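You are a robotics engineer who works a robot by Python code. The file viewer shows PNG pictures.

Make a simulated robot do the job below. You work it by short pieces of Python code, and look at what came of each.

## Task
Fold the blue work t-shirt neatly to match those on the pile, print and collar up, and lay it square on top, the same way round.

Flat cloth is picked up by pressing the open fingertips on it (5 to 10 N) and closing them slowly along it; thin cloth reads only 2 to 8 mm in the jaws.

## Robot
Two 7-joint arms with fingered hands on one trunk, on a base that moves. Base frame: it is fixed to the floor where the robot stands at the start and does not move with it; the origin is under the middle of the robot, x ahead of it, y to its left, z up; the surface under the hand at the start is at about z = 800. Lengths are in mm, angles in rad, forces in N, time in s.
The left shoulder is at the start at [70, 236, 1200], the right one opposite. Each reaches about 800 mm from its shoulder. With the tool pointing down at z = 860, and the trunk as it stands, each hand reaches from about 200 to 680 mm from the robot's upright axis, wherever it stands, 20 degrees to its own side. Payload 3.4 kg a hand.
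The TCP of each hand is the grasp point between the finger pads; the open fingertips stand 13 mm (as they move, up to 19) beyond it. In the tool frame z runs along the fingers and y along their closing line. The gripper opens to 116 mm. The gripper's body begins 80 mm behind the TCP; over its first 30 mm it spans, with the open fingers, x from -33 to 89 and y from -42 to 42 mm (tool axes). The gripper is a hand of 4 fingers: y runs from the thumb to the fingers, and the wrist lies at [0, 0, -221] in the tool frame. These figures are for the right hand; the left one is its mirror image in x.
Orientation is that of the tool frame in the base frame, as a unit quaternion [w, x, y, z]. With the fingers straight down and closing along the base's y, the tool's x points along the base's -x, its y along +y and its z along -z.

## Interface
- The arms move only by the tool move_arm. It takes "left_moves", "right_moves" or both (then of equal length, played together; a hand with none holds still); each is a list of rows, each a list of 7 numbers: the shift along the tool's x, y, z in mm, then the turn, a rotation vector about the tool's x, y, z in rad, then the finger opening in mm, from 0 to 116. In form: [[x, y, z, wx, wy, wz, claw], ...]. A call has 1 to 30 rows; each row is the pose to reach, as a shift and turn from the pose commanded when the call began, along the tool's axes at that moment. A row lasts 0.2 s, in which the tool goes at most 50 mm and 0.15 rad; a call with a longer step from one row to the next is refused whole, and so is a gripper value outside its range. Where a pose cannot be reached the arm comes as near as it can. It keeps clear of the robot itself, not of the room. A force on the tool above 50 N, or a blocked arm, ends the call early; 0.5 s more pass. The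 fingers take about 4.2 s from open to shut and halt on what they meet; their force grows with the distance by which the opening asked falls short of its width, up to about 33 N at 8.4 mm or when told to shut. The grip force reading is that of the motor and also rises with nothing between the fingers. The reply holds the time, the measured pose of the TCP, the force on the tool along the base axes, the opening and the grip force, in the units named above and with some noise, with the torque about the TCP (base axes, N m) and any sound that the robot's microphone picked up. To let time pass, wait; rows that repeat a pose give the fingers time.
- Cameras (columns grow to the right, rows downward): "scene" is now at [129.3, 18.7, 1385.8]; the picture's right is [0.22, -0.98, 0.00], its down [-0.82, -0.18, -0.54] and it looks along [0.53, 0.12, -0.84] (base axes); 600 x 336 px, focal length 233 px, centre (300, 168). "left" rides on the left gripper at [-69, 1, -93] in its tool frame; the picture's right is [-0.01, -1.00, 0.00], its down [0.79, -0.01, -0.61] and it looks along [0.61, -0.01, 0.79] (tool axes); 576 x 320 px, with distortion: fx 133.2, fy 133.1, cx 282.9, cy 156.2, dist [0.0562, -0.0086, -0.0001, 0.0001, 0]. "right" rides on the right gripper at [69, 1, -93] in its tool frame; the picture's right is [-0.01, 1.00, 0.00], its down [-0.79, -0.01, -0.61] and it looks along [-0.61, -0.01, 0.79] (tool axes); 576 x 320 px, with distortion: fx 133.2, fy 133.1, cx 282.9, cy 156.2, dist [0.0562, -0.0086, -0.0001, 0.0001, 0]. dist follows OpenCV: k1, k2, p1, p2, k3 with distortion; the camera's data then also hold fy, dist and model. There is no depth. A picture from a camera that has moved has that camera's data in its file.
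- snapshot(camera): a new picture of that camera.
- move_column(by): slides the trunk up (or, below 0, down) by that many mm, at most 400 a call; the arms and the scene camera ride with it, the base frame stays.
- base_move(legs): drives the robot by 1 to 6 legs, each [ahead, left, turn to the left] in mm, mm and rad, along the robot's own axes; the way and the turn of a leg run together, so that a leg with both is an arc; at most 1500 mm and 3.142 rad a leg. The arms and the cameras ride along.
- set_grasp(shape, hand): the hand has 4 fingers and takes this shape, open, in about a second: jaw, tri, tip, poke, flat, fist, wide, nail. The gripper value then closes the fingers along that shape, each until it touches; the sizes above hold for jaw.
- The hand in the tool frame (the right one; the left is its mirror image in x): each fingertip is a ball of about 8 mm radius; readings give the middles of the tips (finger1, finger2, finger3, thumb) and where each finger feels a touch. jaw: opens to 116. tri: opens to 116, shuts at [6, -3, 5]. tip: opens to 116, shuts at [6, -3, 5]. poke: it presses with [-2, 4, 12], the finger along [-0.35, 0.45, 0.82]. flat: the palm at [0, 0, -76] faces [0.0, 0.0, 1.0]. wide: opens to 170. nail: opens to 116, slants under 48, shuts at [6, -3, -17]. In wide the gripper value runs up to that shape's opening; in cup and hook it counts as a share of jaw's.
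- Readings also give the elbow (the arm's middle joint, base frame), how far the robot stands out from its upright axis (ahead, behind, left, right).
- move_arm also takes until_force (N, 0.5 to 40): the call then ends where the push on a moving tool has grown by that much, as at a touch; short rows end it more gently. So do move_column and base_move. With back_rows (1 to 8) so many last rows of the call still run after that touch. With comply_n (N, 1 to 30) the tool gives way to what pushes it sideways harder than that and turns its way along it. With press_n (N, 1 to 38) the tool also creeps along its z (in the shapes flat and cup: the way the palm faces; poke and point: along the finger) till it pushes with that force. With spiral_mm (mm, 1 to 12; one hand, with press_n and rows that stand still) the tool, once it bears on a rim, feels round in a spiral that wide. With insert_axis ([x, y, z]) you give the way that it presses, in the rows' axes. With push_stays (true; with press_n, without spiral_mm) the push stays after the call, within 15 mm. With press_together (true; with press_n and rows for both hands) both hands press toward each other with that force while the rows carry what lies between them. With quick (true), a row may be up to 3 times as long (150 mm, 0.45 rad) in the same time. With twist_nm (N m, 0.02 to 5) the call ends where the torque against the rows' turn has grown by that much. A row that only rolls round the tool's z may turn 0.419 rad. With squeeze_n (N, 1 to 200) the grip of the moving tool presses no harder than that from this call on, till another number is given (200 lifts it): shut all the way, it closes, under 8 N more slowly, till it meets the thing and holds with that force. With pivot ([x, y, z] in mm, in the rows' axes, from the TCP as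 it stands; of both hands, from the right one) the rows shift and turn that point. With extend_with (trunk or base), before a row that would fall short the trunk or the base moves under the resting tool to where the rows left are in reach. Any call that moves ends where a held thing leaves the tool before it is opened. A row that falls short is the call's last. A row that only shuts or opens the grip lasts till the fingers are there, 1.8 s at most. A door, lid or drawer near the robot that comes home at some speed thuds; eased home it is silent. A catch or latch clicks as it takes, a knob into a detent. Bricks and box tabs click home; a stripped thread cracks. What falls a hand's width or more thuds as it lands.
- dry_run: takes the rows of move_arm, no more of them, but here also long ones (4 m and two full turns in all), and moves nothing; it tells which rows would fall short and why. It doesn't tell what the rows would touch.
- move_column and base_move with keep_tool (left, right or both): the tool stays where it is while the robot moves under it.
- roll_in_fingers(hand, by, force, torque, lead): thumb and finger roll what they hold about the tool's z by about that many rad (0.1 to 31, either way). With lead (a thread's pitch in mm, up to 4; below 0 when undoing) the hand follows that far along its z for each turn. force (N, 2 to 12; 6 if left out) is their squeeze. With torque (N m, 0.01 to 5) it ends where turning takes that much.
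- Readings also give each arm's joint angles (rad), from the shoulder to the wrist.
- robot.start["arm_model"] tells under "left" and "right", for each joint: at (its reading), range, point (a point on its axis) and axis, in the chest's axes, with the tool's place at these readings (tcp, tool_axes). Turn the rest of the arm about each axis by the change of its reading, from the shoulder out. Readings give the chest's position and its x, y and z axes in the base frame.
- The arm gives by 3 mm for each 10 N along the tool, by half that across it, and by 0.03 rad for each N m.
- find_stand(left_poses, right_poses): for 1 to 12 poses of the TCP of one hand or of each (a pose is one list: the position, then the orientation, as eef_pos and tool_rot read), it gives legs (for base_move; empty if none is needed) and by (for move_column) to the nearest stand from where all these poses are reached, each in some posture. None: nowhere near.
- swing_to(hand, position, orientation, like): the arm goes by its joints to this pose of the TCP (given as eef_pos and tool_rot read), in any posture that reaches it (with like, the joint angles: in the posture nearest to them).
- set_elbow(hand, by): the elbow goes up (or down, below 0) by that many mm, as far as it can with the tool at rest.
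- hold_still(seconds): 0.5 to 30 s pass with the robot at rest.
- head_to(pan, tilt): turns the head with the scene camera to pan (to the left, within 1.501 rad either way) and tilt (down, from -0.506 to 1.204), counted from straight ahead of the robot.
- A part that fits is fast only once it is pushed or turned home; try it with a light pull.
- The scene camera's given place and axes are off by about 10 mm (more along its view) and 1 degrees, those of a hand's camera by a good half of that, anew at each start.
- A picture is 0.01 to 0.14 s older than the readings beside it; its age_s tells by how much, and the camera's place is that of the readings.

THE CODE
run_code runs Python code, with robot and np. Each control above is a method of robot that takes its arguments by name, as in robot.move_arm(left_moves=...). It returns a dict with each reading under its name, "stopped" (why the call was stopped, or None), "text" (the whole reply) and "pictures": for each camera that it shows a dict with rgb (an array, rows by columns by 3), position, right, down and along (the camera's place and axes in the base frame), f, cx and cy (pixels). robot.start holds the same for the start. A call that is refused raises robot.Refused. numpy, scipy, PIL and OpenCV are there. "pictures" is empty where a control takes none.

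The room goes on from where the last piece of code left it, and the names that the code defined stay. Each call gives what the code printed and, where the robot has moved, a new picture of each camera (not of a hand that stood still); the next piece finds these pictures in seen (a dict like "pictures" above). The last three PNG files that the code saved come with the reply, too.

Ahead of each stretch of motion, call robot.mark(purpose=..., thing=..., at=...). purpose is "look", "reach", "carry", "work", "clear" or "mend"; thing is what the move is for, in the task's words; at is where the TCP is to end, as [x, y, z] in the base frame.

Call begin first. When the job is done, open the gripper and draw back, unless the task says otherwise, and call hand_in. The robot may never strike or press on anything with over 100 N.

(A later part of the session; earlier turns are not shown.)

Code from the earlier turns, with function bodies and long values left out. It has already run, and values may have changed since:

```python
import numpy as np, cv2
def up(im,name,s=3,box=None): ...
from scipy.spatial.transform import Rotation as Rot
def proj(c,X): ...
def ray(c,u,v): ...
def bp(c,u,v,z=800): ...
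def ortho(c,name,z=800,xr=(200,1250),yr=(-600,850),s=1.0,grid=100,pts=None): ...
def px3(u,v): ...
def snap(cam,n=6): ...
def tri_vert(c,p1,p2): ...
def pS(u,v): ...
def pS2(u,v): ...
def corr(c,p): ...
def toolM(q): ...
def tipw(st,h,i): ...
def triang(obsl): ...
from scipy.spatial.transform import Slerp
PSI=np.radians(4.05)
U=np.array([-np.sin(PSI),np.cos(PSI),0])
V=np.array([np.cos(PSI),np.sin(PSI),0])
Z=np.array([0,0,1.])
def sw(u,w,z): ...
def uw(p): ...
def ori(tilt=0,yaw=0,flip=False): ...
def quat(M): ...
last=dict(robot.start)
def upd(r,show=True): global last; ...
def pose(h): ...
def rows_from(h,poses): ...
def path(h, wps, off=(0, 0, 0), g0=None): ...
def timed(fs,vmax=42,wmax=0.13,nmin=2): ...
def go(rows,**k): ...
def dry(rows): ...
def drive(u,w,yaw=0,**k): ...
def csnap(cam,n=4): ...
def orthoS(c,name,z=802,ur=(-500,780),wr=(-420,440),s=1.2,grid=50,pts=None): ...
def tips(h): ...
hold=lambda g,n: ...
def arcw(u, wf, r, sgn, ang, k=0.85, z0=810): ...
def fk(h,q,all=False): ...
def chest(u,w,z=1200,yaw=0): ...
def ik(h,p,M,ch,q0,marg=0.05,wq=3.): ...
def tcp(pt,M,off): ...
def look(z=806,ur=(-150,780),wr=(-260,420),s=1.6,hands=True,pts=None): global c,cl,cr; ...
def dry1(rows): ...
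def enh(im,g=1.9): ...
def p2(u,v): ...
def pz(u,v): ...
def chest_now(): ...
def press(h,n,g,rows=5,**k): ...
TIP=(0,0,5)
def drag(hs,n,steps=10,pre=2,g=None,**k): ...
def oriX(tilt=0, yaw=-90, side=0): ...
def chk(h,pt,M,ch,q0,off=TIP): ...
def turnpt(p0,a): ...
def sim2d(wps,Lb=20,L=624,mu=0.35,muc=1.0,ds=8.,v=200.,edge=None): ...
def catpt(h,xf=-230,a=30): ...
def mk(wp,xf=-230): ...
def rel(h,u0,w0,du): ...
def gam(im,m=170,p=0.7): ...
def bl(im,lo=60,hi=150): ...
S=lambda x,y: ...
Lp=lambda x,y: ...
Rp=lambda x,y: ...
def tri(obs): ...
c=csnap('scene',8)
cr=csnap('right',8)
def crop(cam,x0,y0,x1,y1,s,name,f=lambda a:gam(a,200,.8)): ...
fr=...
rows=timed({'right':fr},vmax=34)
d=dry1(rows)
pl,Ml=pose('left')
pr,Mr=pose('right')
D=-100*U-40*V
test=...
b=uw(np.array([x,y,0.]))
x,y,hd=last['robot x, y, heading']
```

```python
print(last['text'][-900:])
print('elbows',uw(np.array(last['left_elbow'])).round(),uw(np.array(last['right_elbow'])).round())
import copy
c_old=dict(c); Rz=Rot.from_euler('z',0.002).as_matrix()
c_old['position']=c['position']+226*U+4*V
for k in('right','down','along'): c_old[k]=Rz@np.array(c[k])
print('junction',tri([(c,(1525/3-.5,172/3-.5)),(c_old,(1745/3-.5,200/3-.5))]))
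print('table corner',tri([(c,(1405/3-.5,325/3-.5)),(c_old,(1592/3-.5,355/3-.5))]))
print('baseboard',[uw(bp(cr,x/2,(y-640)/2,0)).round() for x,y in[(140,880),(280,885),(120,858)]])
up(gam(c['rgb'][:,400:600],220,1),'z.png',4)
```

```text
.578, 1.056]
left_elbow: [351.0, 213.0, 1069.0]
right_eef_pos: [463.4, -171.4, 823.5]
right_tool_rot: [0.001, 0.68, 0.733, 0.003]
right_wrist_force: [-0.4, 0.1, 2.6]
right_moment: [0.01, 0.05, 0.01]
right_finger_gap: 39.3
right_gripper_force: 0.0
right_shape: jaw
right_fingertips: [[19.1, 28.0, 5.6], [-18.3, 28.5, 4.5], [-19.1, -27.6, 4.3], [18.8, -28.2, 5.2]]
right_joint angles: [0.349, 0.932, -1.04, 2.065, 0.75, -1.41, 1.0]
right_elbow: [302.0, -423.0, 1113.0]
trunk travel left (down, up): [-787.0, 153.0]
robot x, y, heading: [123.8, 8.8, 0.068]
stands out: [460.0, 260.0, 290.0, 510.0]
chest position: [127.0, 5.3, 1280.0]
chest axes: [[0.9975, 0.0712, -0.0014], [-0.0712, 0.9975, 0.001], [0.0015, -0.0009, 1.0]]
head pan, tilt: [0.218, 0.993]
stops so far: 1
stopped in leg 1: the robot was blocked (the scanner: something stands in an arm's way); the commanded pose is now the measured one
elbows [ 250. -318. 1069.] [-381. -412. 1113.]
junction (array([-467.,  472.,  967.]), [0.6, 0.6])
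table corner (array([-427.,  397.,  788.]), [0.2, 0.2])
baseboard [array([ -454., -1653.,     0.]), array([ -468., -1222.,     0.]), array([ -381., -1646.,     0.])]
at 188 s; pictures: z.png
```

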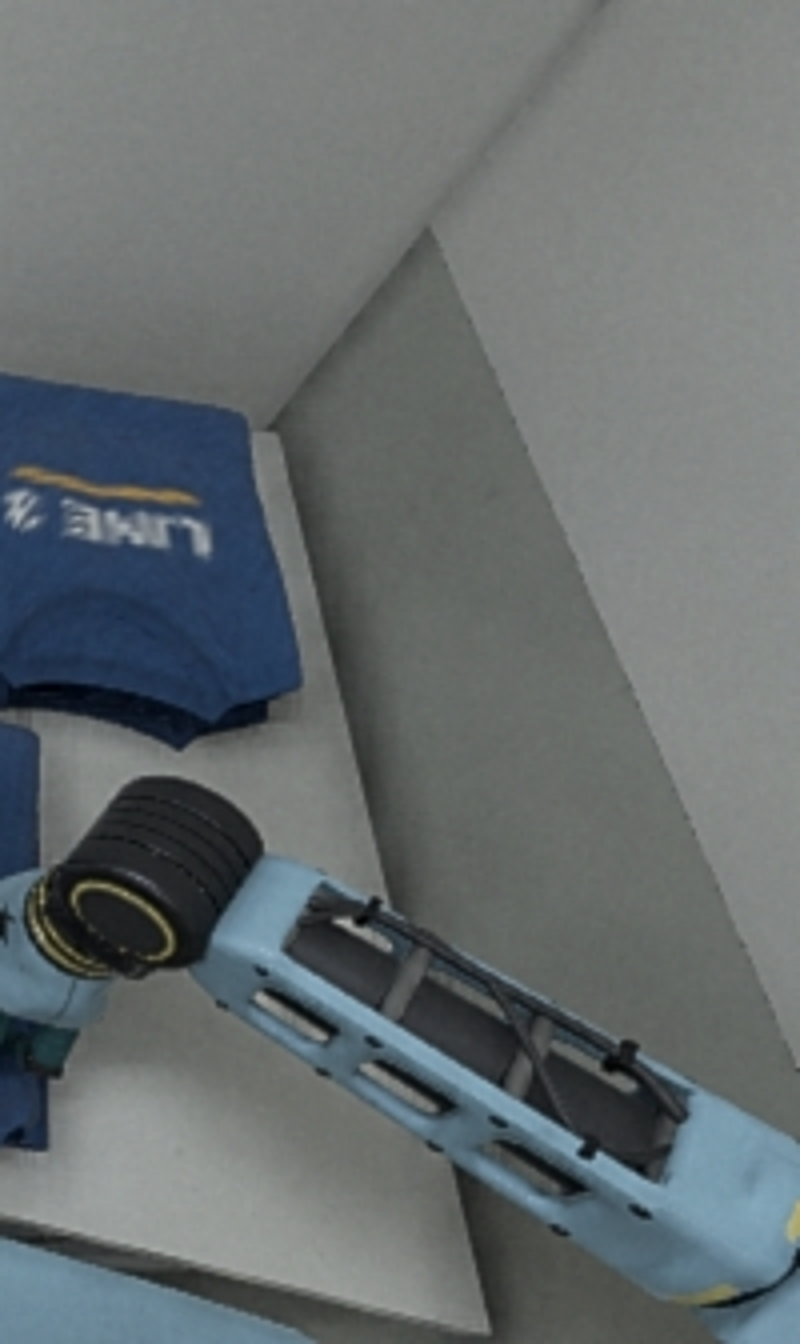

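```python
a,B,pts=fk('right',np.array(last['right_joint angles']),True); print([p.round() for p in pts]); 
print('links',np.linalg.norm(pts[3]-pts[1]),np.linalg.norm(pts[5]-pts[3]))
def info(h,pt,M,ch,q0):
    q,e=ik(h,tcp(pt,M,TIP),M,ch,q0); a,B,P=fk(h,q,True); W=[uw(ch[0]+ch[1]@p) for p in P]
    s,el,wr=W[1],W[3],W[5]; n=(wr-s)/np.linalg.norm(wr-s); cen=s+n*((el-s)@n); r=np.linalg.norm(el-cen)
    return q,'e%.0f d%.0f q%s elbow%s worst u %.0f'%(e,np.linalg.norm(wr-s),q.round(1),el.round(),cen[0]-r*np.sqrt(1-n[0]**2))
U0,W0,YW,TZ=80,-608,-22,1130
for h,u in(('right',-331),('left',-125)):
    q=np.array(last[h+'_joint angles']); print(h)
    seq=[(u,-80,895,0,W0),(u,-80,821,0,W0),(u,-107,821,0,W0),(u,-70,885,12,W0),(u,3,915,30,W0),(u,248,915,30,W0+245),(u,273,862,32,W0+245),(u,340,868,48,W0+245)]
    if h=='left': seq=[(-6,-155,816,0,W0),(-200,-155,816,0,W0)]+seq
    for (uu,w,z,t,bw) in seq:
        q,s=info(h,sw(uu,w,z),oriX(t,-90),chest(U0,bw,TZ,YW),q); print((uu,w,z,t),s)
```

```text
[array([  68., -171.,    0.]), array([  67., -238.,   -0.]), array([  84., -303.,  -46.]), array([ 144., -442., -167.]), array([ 211., -375., -203.]), array([ 320., -203., -234.]), array([ 321., -202., -289.])]
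links 274.9573871066483 304.8848927670296
right
(-331, -80, 895, 0) e1 d575 q[ 1.4  0.1 -0.9  0.5  0.9 -1.7 -0.1] elbow[-273. -380. 1103.] worst u -280
(-331, -80, 821, 0) e1 d580 q[ 1.4  0.  -1.   0.2  0.9 -1.5 -0.2] elbow[-246. -372. 1089.] worst u -247
(-331, -107, 821, 0) e0 d557 q[ 1.2  0.3 -0.9  0.8  0.9 -1.6 -0. ] elbow[-305. -411. 1045.] worst u -321
(-331, -70, 885, 12) e0 d541 q[ 1.2  0.3 -0.9  0.9  0.9 -1.6  0. ] elbow[-321. -418. 1056.] worst u -342
(-331, 3, 915, 30) e0 d548 q[ 1.2  0.3 -0.8  0.9  0.9 -1.3  0. ] elbow[-312. -410. 1060.] worst u -334
(-331, 248, 915, 30) e0 d548 q[ 1.2  0.3 -0.8  0.9  0.9 -1.3  0. ] elbow[-312. -165. 1060.] worst u -334
(-331, 273, 862, 32) e0 d570 q[ 1.2  0.1 -0.9  0.6  0.9 -1.1 -0.1] elbow[-281. -148. 1058.] worst u -296
(-331, 340, 868, 48) e11 d580 q[ 1.3 -0.  -0.8  0.2  1.  -0.6 -0.4] elbow[-242. -128. 1076.] worst u -242
left
(-6, -155, 816, 0) e0 d418 q[ 0.7  0.3 -0.8  1.7  0.8 -2.   1.3] elbow[ 267. -251.  947.] worst u -3
(-200, -155, 816, 0) e0 d566 q[ 1.1 -0.4 -0.9  0.6  0.7 -1.6  1.2] elbow[  78. -282. 1041.] worst u 14
(-125, -80, 895, 0) e0 d546 q[ 1.2 -0.1 -0.8  0.9  0.8 -1.9  1.1] elbow[ 131. -232. 1054.] worst u 18
(-125, -80, 821, 0) e0 d552 q[ 1.1 -0.1 -0.9  0.8  0.7 -1.7  1.1] elbow[ 133. -242. 1027.] worst u 24
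(-125, -107, 821, 0) e0 d535 q[ 1.  -0.1 -0.9  1.   0.7 -1.8  1.2] elbow[ 144. -244. 1008.] worst u 10
(-125, -70, 885, 12) e0 d522 q[ 1.1 -0.  -0.9  1.1  0.6 -1.8  1.2] elbow[ 148. -230. 1032.] worst u 4
(-125, 3, 915, 30) e0 d526 q[ 1.2  0.  -1.   1.1  0.5 -1.6  1.2] elbow[ 152. -222. 1049.] worst u 6
(-125, 248, 915, 30) e0 d526 q[ 1.2  0.  -1.   1.1  0.5 -1.6  1.2] elbow[ 152.   23. 1049.] worst u 6
(-125, 273, 862, 32) e0 d543 q[ 1.2 -0.  -1.1  0.9  0.4 -1.5  1.2] elbow[ 147.   16. 1036.] worst u 16
(-125, 340, 868, 48) e0 d562 q[ 1.2 -0.1 -1.2  0.7  0.2 -1.2  1.3] elbow[ 133.   11. 1044.] worst u 34
at 188 s; pictures: none, as the robot has not moved
```

```python
robot.mark(purpose='mend',thing='right elbow near the wall',at=last['right_eef_pos'])
upd(robot.set_elbow(hand='right',by=-70))
def elb(): print('elbows',uw(np.array(last['left_elbow'])).round(),uw(np.array(last['right_elbow'])).round(),'stands out',last['stands out'])
elb()
U0,W0,YW,TZ=40,-612,-19,1110
chT=chest(U0,W0,TZ,YW); chN=chest_now()
pT=sw(-331,-85,900); MT=oriX(0,-90)
pN=chN[0]+chN[1]@chT[1].T@(pT-chT[0]); MN=chN[1]@chT[1].T@MT
print(uw(pN).round())
pr,Mr=pose('right')
fr=path('right',[(pr+35*Z+6*V,Mr,38),(pr+130*Z+130*V,Slerp([0,1],Rot.from_matrix([Mr,MN]))(0.4).as_matrix(),30),(pN,MN,24)],g0=40)
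rows=timed({'right':fr}); print(len(rows['right_moves']),dry1(rows))
q=np.array(last['right_joint angles'])
for s in np.linspace(0,3,10):
    p,M,g=fr(s); q,t=info('right',p+M@np.array(TIP),M,chN,q); print(uw(p).round(),t)
```

```text
t 189.3 stopped None base [123.8, 8.8, 0.068] chest z 1280.3
  left uwz [  -5.8 -155.9  822.3] zax [-0.    0.01 -1.  ] F [-1.2, -0.2, 2.1] gap 39.3 gf 0.0 q [0.632, -0.072, -1.134, 1.211, 0.534, -1.578, 1.058]
  right uwz [-141.3 -233.2  823.6] zax [ 0.    0.01 -1.  ] F [0.2, 0.6, 1.7] gap 41.6 gf 0.0 q [-0.077, 0.616, -0.513, 2.063, 0.485, -1.641, 0.675]
elbows [ 250. -318. 1069.] [-323. -481. 1048.] stands out [460.0, 260.0, 290.0, 460.0]
[-121.   60. 1069.]
11 every row is in reach
[-141. -233.  824.] e0 d348 q[-0.1  0.6 -0.5  2.1  0.5 -1.6  0.7] elbow[-323. -479. 1046.] worst u -393
[-141. -232.  830.] e0 d345 q[-0.1  0.6 -0.5  2.1  0.5 -1.7  0.7] elbow[-324. -478. 1047.] worst u -394
[-141. -230.  842.] e0 d338 q[-0.1  0.6 -0.5  2.1  0.5 -1.7  0.7] elbow[-325. -475. 1047.] worst u -397
[-141. -227.  859.] e0 d330 q[-0.   0.6 -0.5  2.1  0.5 -1.8  0.7] elbow[-325. -470. 1048.] worst u -399
[-142. -204.  883.] e0 d336 q[ 0.1  0.6 -0.5  2.1  0.6 -1.8  0.6] elbow[-321. -445. 1048.] worst u -398
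[-142. -155.  917.] e0 d363 q[ 0.3  0.5 -0.5  2.   0.6 -1.9  0.6] elbow[-307. -398. 1054.] worst u -387
[-141. -103.  954.] e0 d401 q[ 0.5  0.5 -0.5  1.8  0.7 -2.   0.5] elbow[-301. -346. 1079.] worst u -371
[-138.  -53.  990.] e0 d442 q[ 0.8  0.5 -0.6  1.6  0.8 -2.   0.4] elbow[-290. -299. 1114.] worst u -347
[-1.300e+02  1.000e+00  1.028e+03] e0 d493 q[ 1.   0.4 -0.7  1.3  0.8 -2.   0.3] elbow[-260. -258. 1154.] worst u -308
[-121.   60. 1069.] e0 d552 q[ 1.3  0.2 -0.7  0.8  0.8 -1.9  0. ] elbow[-211. -222. 1220.] worst u -239
at 189 s; pictures: scene
```

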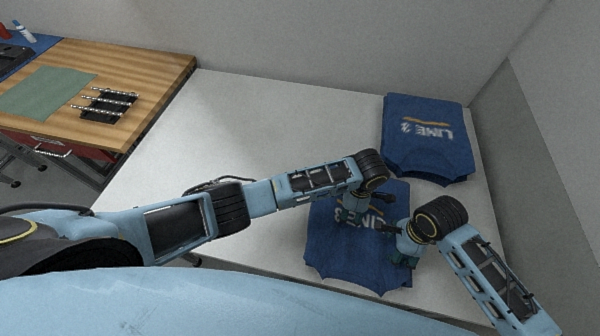

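```python
robot.mark(purpose='reach',thing='fold end of the folded blue t-shirt',at=pT.tolist())
fr=path('right',[(pr+35*Z+8*V-4*U,Mr,40),(sw(-170,-105,935),Slerp([0,1],Rot.from_matrix([Mr,MN]))(0.3).as_matrix(),30),(pN,MN,24)],g0=41)
rows=timed({'right':fr}); d=dry1(rows); print(d); assert 'every row' in d
go(rows); elb()
drive(U0,W0,YW,keep_tool='left'); elb()
x,y,hd=last['robot x, y, heading']; print(uw(np.array([x,y,0])),np.degrees(hd-PSI))
```

```text
every row is in reach
t 192.3 stopped None base [123.8, 8.8, 0.068] chest z 1281.0
  left uwz [  -5.8 -155.9  822.3] zax [-0.    0.01 -1.  ] F [-0.5, -0.1, 2.0] gap 39.0 gf 0.1 q [0.63, -0.07, -1.138, 1.218, 0.531, -1.58, 1.061]
  right uwz [-120.3   59.7 1069.8] zax [ 0. -0. -1.] F [0.0, 0.1, -0.6] gap 24.7 gf 0.0 q [1.286, 0.243, -0.833, 0.878, 0.899, -1.859, 0.096]
elbows [ 251. -319. 1069.] [-221. -223. 1224.] stands out [680.0, 260.0, 290.0, 360.0]
leg [-48.561800727366126, -31.063328187070205, -0.3289267231731523]
t 195.7 stopped None base [76.9, -17.7, -0.256] chest z 1279.7
  left uwz [  -3.5 -154.9  822.2] zax [-0.01  0.01 -1.  ] F [-1.4, -1.5, 1.8] gap 39.3 gf 0.1 q [0.532, 0.358, -0.911, 1.508, 0.625, -1.602, 1.122]
  right uwz [-329.5  -81.8 1069.3] zax [ 0.   -0.01 -1.  ] F [0.0, 0.0, -0.6] gap 24.7 gf 0.0 q [1.288, 0.241, -0.831, 0.876, 0.899, -1.859, 0.098]
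elbows [ 262. -303. 1061.] [-335. -383. 1223.] stands out [680.0, 260.0, 390.0, 360.0]
[  39.32813678 -607.84027315    0.        ] -18.717719555349074
at 196 s; pictures: scene, right
```

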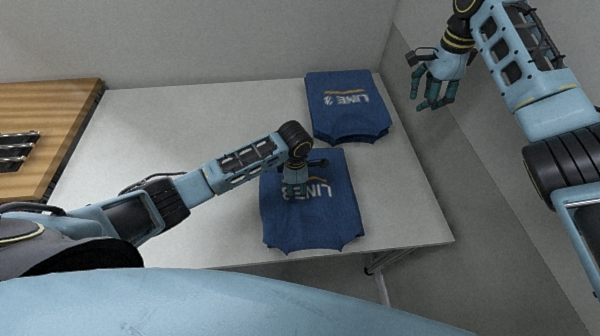

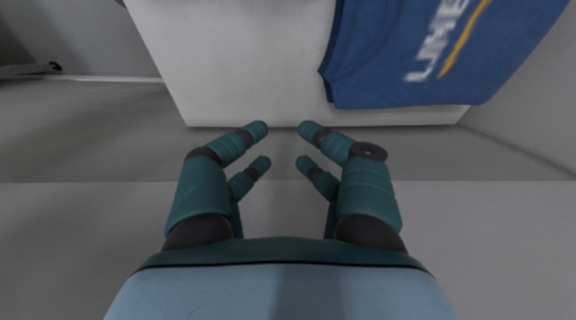

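```python
cA=csnap('scene',10); crA=csnap('right',10)
orthoS(cA,'o1.png',z=838,ur=(-460,160),wr=(-380,420),s=1.6)
crop(cA,295,60,405,155,12,'z.png'); crop(crA,300,0,576,140,6,'h.png')
```

```text
at 196 s; pictures: o1.png, z.png, h.png
```

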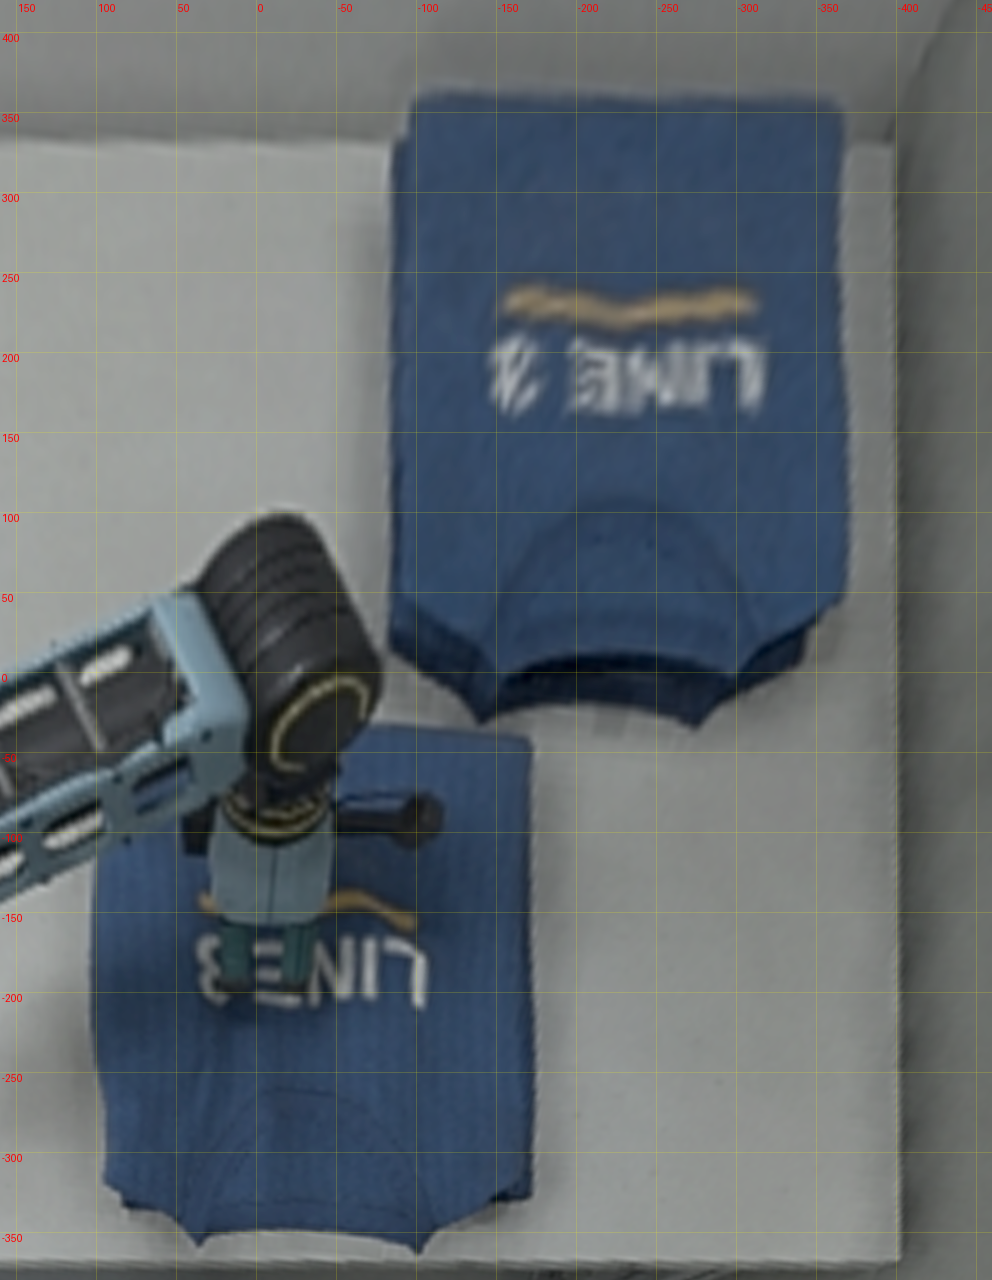

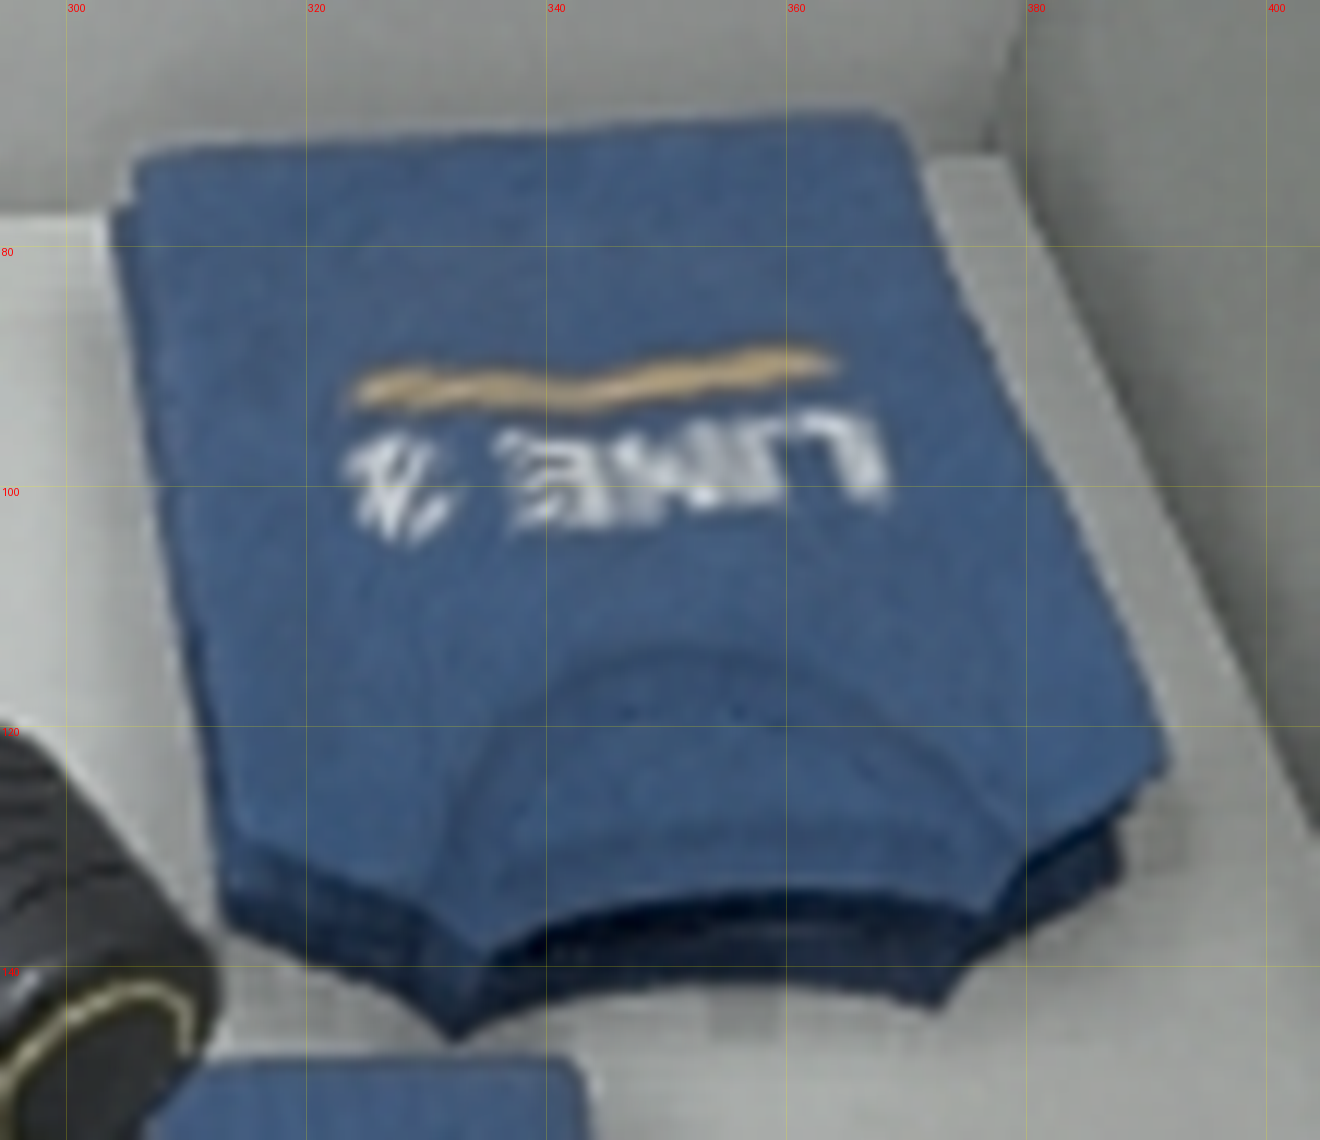

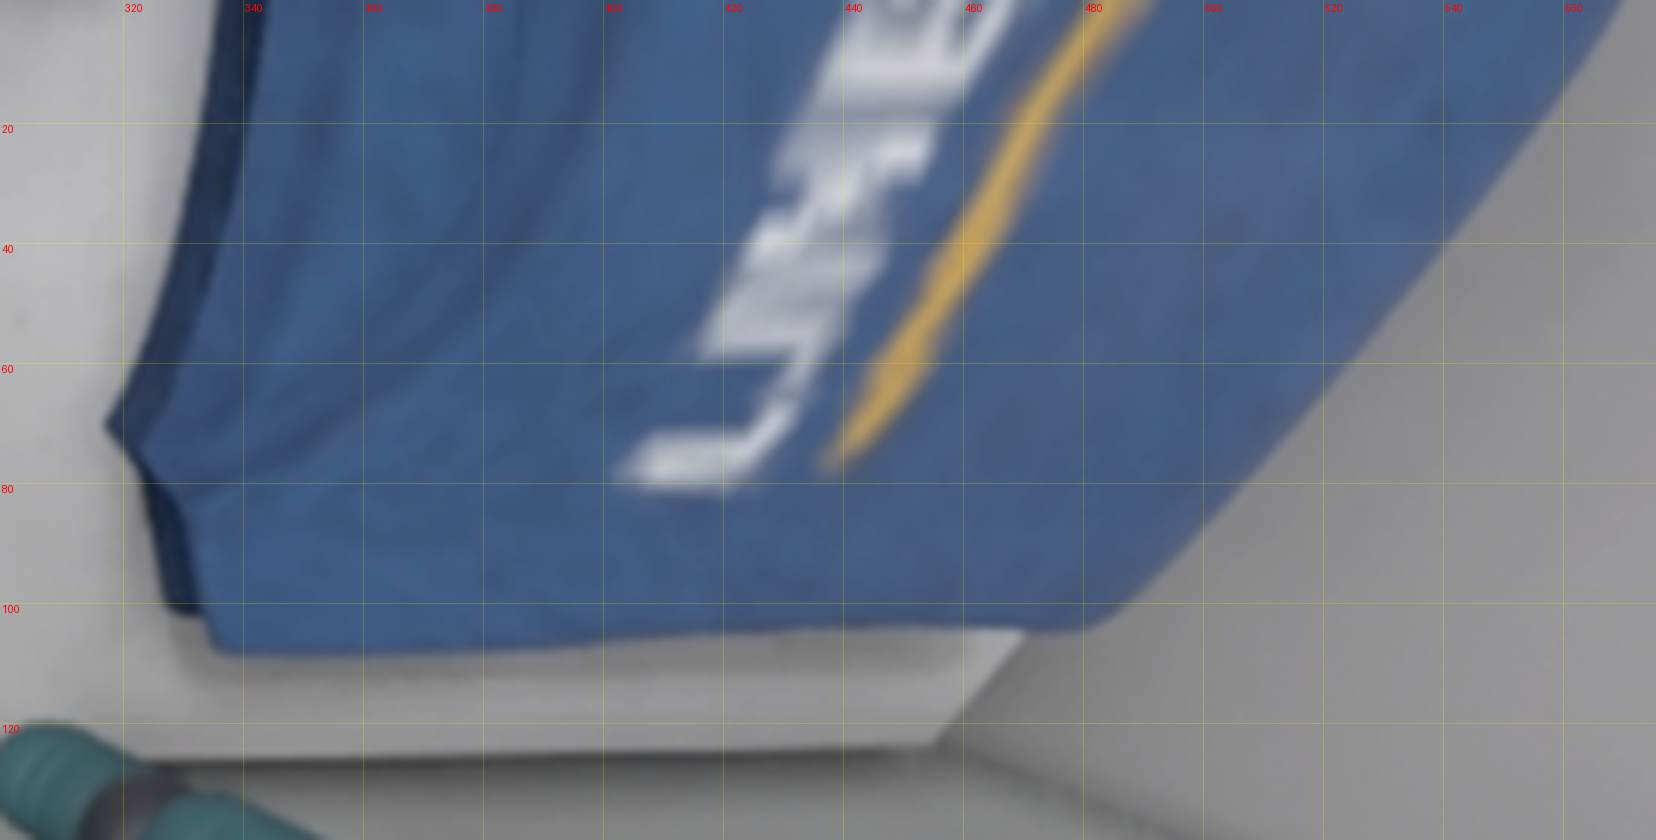

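```python
for n,a,b in [('top right shoulder',(391.6,123.5),(335,108)),('top right neck',(377.3,136),(322.8,75)),('top far right',(369,69.7),(482,104)),('stripe end',(363.5,89.5),(438,76.5)),('L near',(367.5,101),(405,77.5)),('bottom neck',(372.5,143.5),(317,70)),('bottom shoulder',(388,132.7),(327,101.5)),('table corner',(378,72.5),(455,123.5))]:
    print(n,tri([(cA,a),(crA,b)]))
print('junction',tri([(cA,(400,28)),(c,(1525/3-.5,172/3-.5))]))
for z in (835,845,855):
    print(z,[uw(bp(cA,*p,z))[:2].round().tolist() for p in[(305.7,73),(369.5,69.3),(391.6,123.5),(313.5,128),(335,139.5),(377.3,136)]])
```

```text
top right shoulder (array([-365.,   41.,  842.]), [1.9, 1.9])
top right neck (array([-303.,    2.,  830.]), [0.9, 0.9])
top far right (array([-367.,  356.,  838.]), [2.7, 2.7])
stripe end (array([-310.,  229.,  840.]), [0.3, 0.3])
L near (array([-311.,  167.,  837.]), [0.5, 0.5])
bottom neck (array([-296.,   -3.,  795.]), [0.9, 0.9])
bottom shoulder (array([-360.,   31.,  806.]), [1.7, 1.7])
table corner (array([-442.,  418.,  774.]), [2.3, 2.3])
junction (array([-768.,  968.,  687.]), [12.0, 12.0])
835 [[-98.0, 361.0], [-370.0, 358.0], [-367.0, 48.0], [-89.0, 56.0], [-155.0, -2.0], [-301.0, -2.0]]
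845 [[-96.0, 347.0], [-364.0, 344.0], [-361.0, 40.0], [-88.0, 47.0], [-152.0, -10.0], [-296.0, -10.0]]
855 [[-94.0, 333.0], [-357.0, 330.0], [-355.0, 31.0], [-86.0, 38.0], [-149.0, -18.0], [-291.0, -18.0]]
at 196 s; pictures: none, as the robot has not moved
```

```python
robot.mark(purpose='carry',thing='folded blue t-shirt',at=sw(-198,-155,821).tolist())
upd(robot.move_column(by=-165,keep_tool='left')); elb()
pl,Ml=pose('left'); D=-195*U
test={'left_moves':rows_from('left',[(pl+D*k/8,Ml,40) for k in range(1,9)])}; d=dry1(test); print(d)
if 'every row' in d:
    drag({'left':(-195,0)},8,steps=12,pre=3,g={'left':40}); elb()
look(z=822,ur=(-460,100),wr=(-380,420),s=1.6)
```

```text
t 198.9 stopped None base [77.0, -17.7, -0.256] chest z 1117.2
  left uwz [  -3.7 -155.1  823.2] zax [-0.01  0.01 -1.  ] F [-1.2, -0.7, 0.5] gap 39.0 gf 0.1 q [0.726, 0.386, -0.792, 1.81, 0.831, -2.016, 1.26]
  right uwz [-329.3  -81.8  904.8] zax [ 0.   -0.01 -1.  ] F [0.3, 0.4, 0.7] gap 24.7 gf 0.1 q [1.283, 0.239, -0.827, 0.874, 0.892, -1.855, 0.094]
elbows [ 259. -263.  935.] [-335. -382. 1059.] stands out [680.0, 260.0, 390.0, 360.0]
every row is in reach
t 202.4 stopped None base [77.0, -17.7, -0.256] chest z 1117.2
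  left uwz [-198.  -155.5  819.7] zax [-0.01  0.02 -1.  ] F [-0.7, 2.6, 8.2] gap 39.5 gf 0.0 q [1.059, -0.262, -0.93, 0.899, 0.686, -1.78, 1.218]
  right uwz [-329.5  -82.3  904.8] zax [ 0.   -0.01 -1.  ] F [0.3, 0.2, 0.0] gap 24.7 gf 0.1 q [1.283, 0.239, -0.827, 0.873, 0.892, -1.855, 0.094]
elbows [  77. -277. 1006.] [-334. -382. 1059.] stands out [680.0, 260.0, 300.0, 360.0]
at 202 s; pictures: scene, right, left, s.png, o1.png, h.png
```

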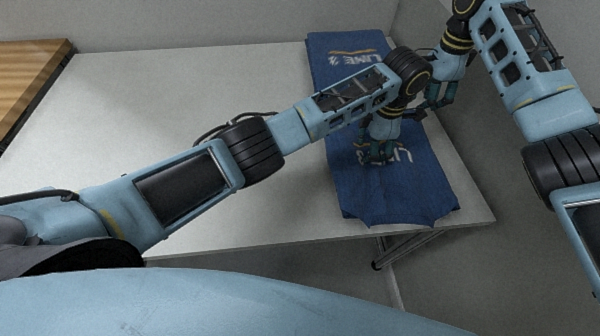

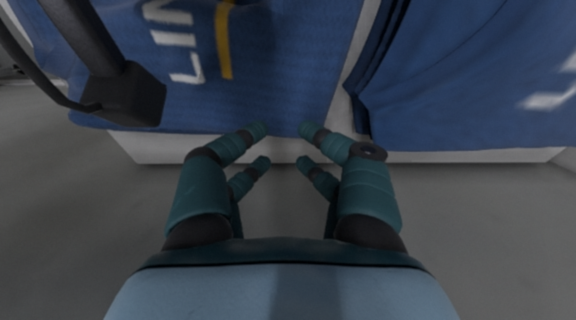

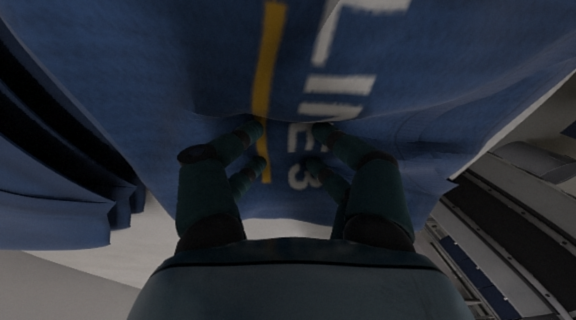

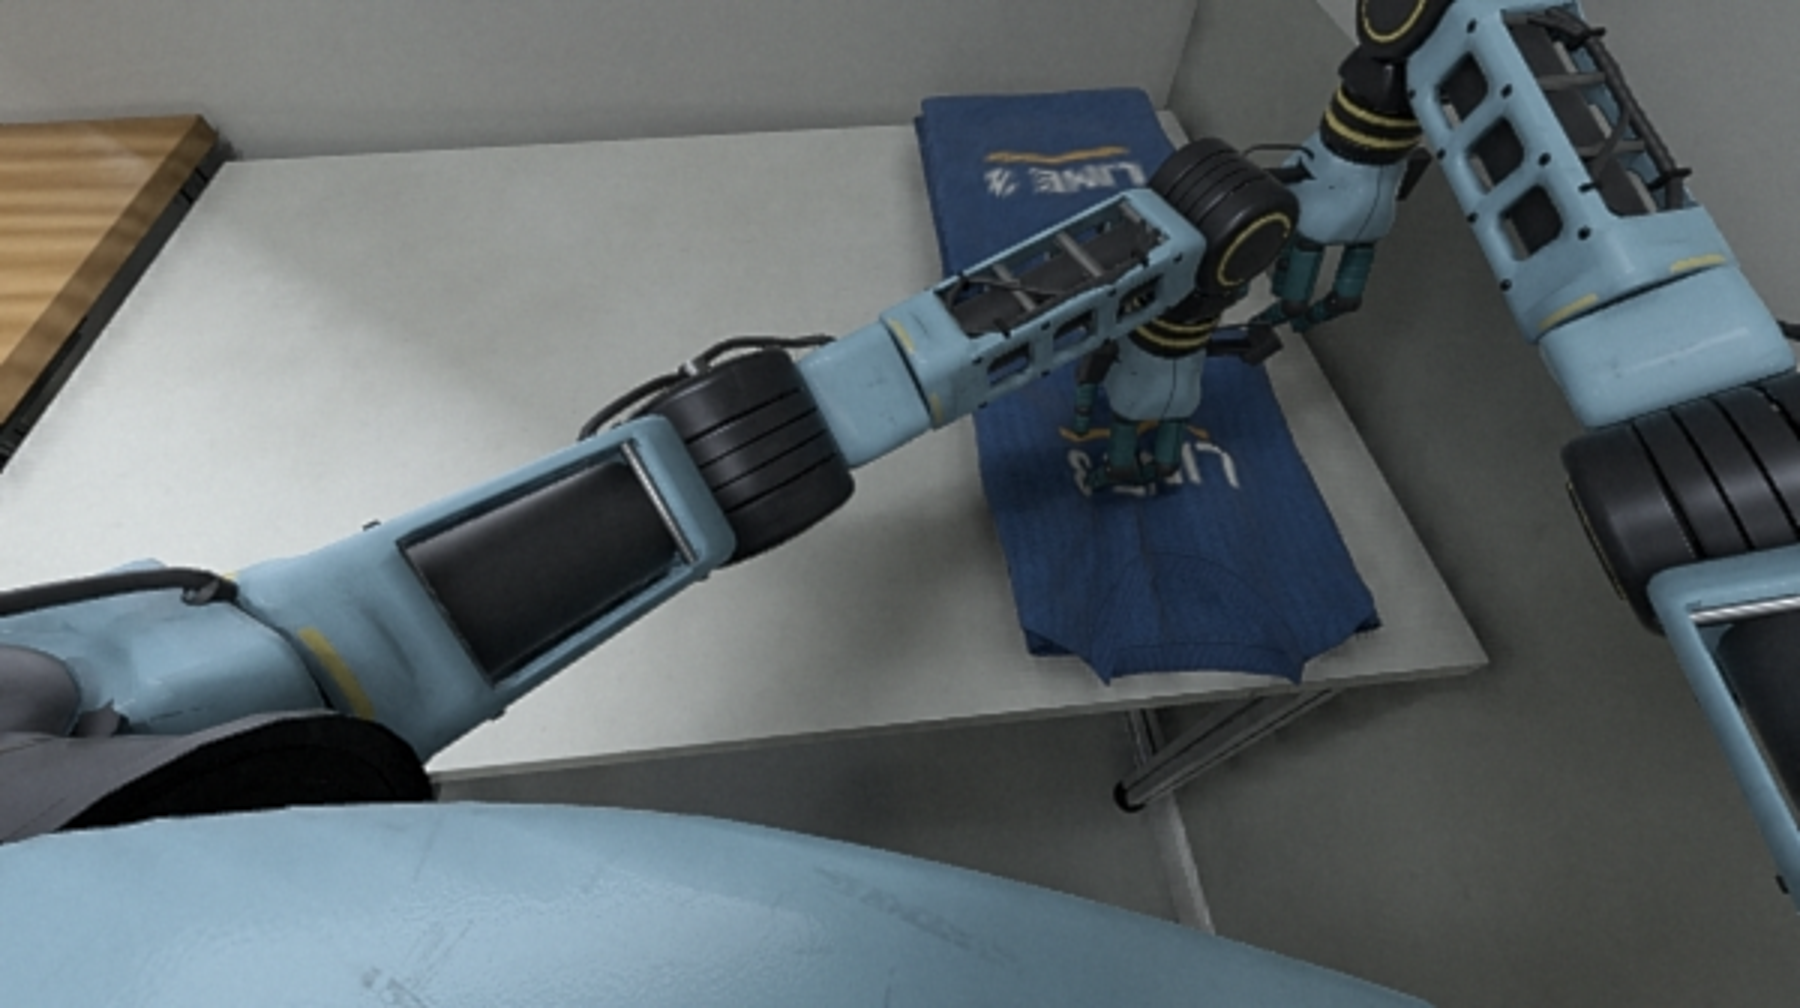

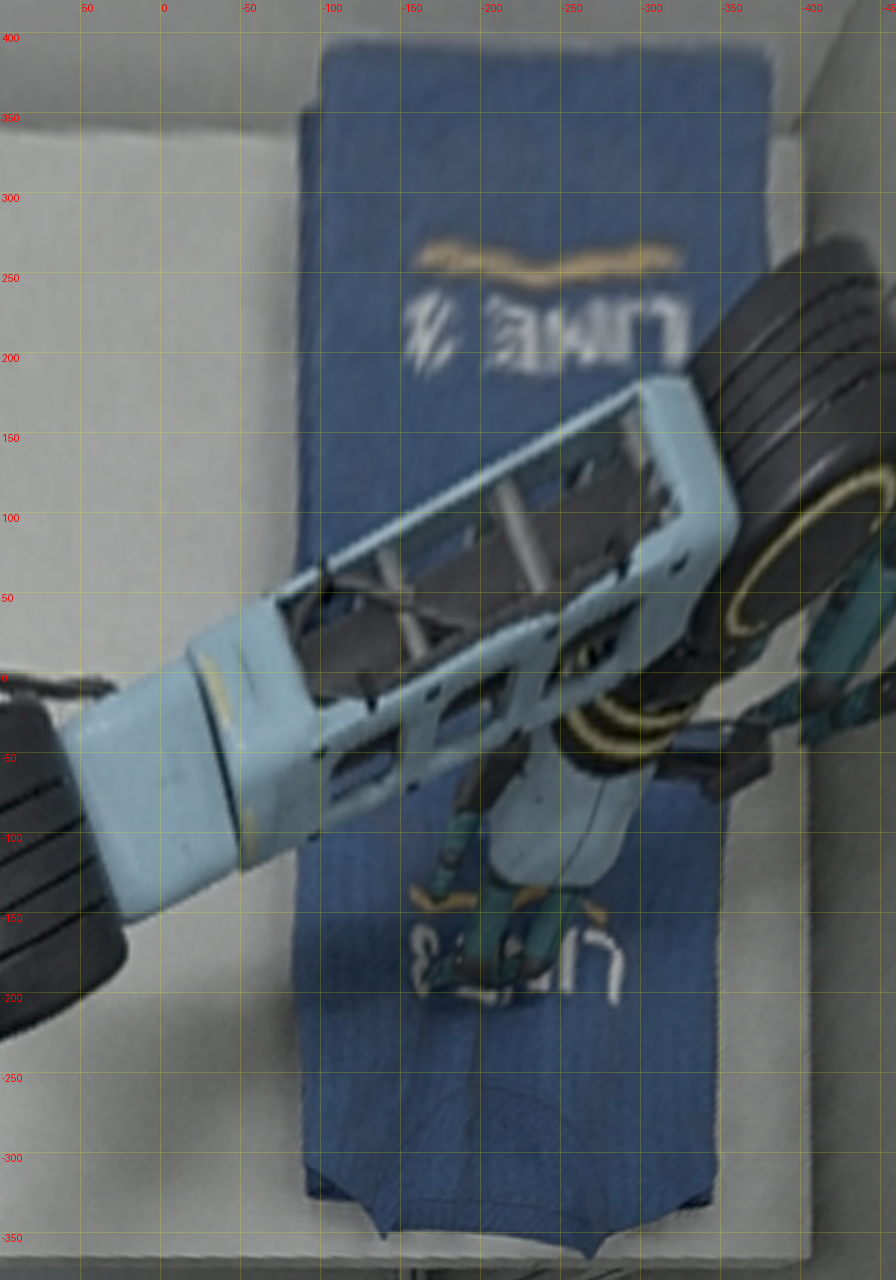

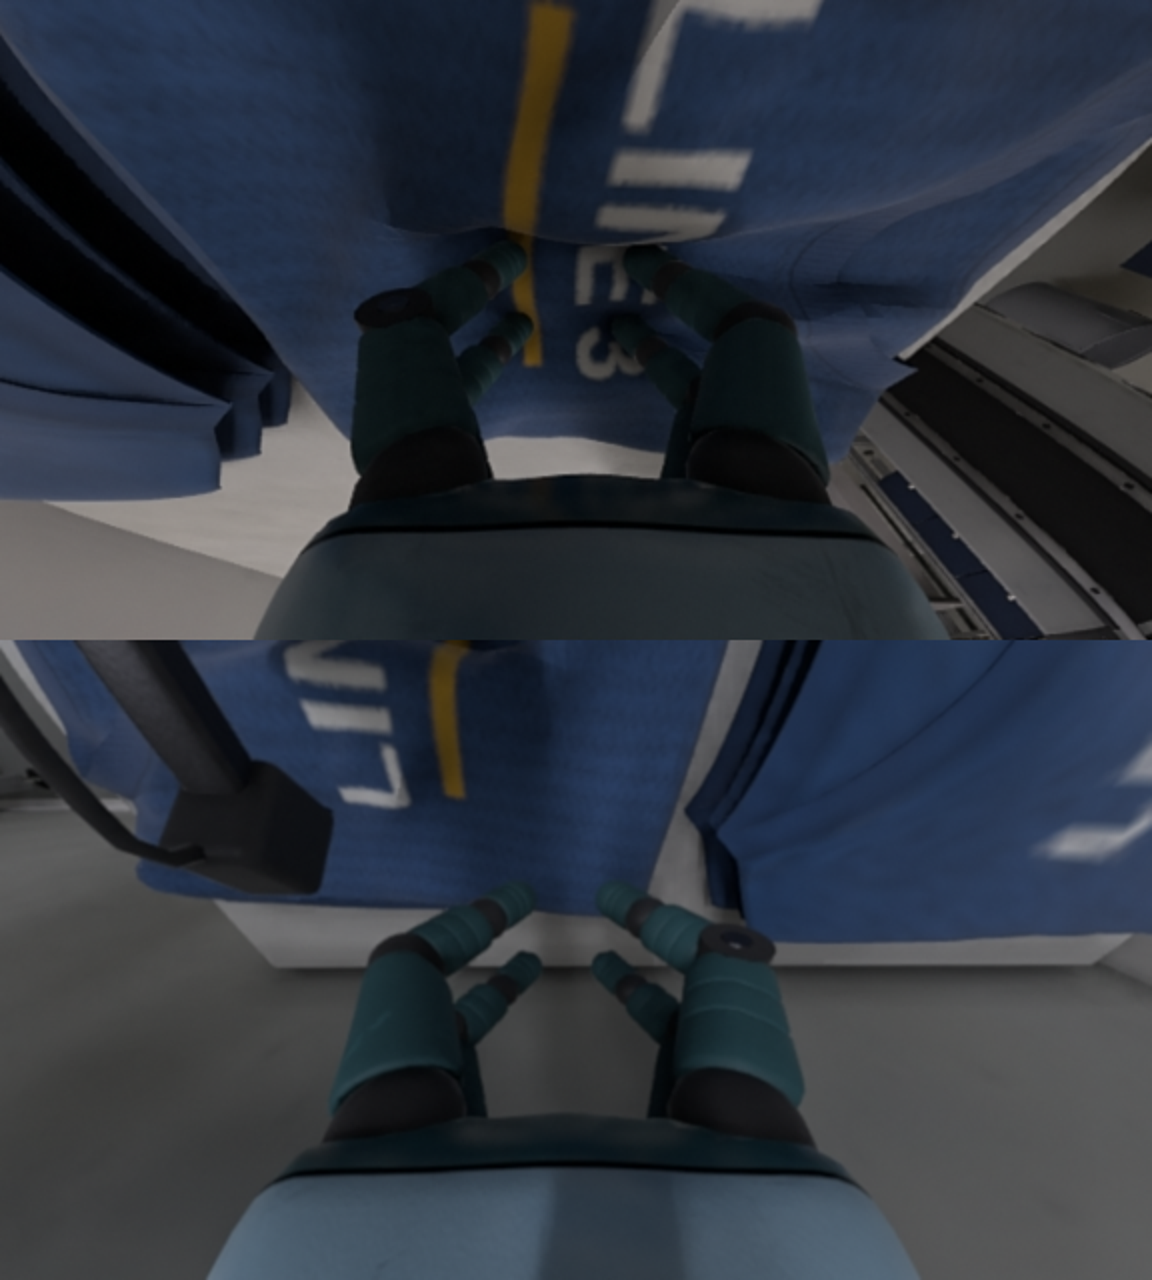

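```python
robot.mark(purpose='mend',thing='ruck in the folded blue t-shirt',at=sw(-173,-155,820).tolist())
drag({'left':(25,0)},7,steps=4,pre=0,g={'left':40})
look(z=822,ur=(-460,100),wr=(-380,120),s=2)
```

```text
t 203.9 stopped None base [77.0, -17.8, -0.256] chest z 1117.2
  left uwz [-175.7 -155.6  820.1] zax [-0.01  0.01 -1.  ] F [-1.2, -3.2, 7.2] gap 39.0 gf 0.1 q [0.995, -0.164, -0.922, 1.08, 0.689, -1.838, 1.244]
  right uwz [-330.2  -82.3  904.6] zax [ 0.   -0.01 -1.  ] F [0.1, 0.1, -0.1] gap 24.7 gf 0.1 q [1.283, 0.239, -0.827, 0.874, 0.892, -1.855, 0.094]
at 204 s; pictures: scene, left, s.png, o1.png, h.png
```

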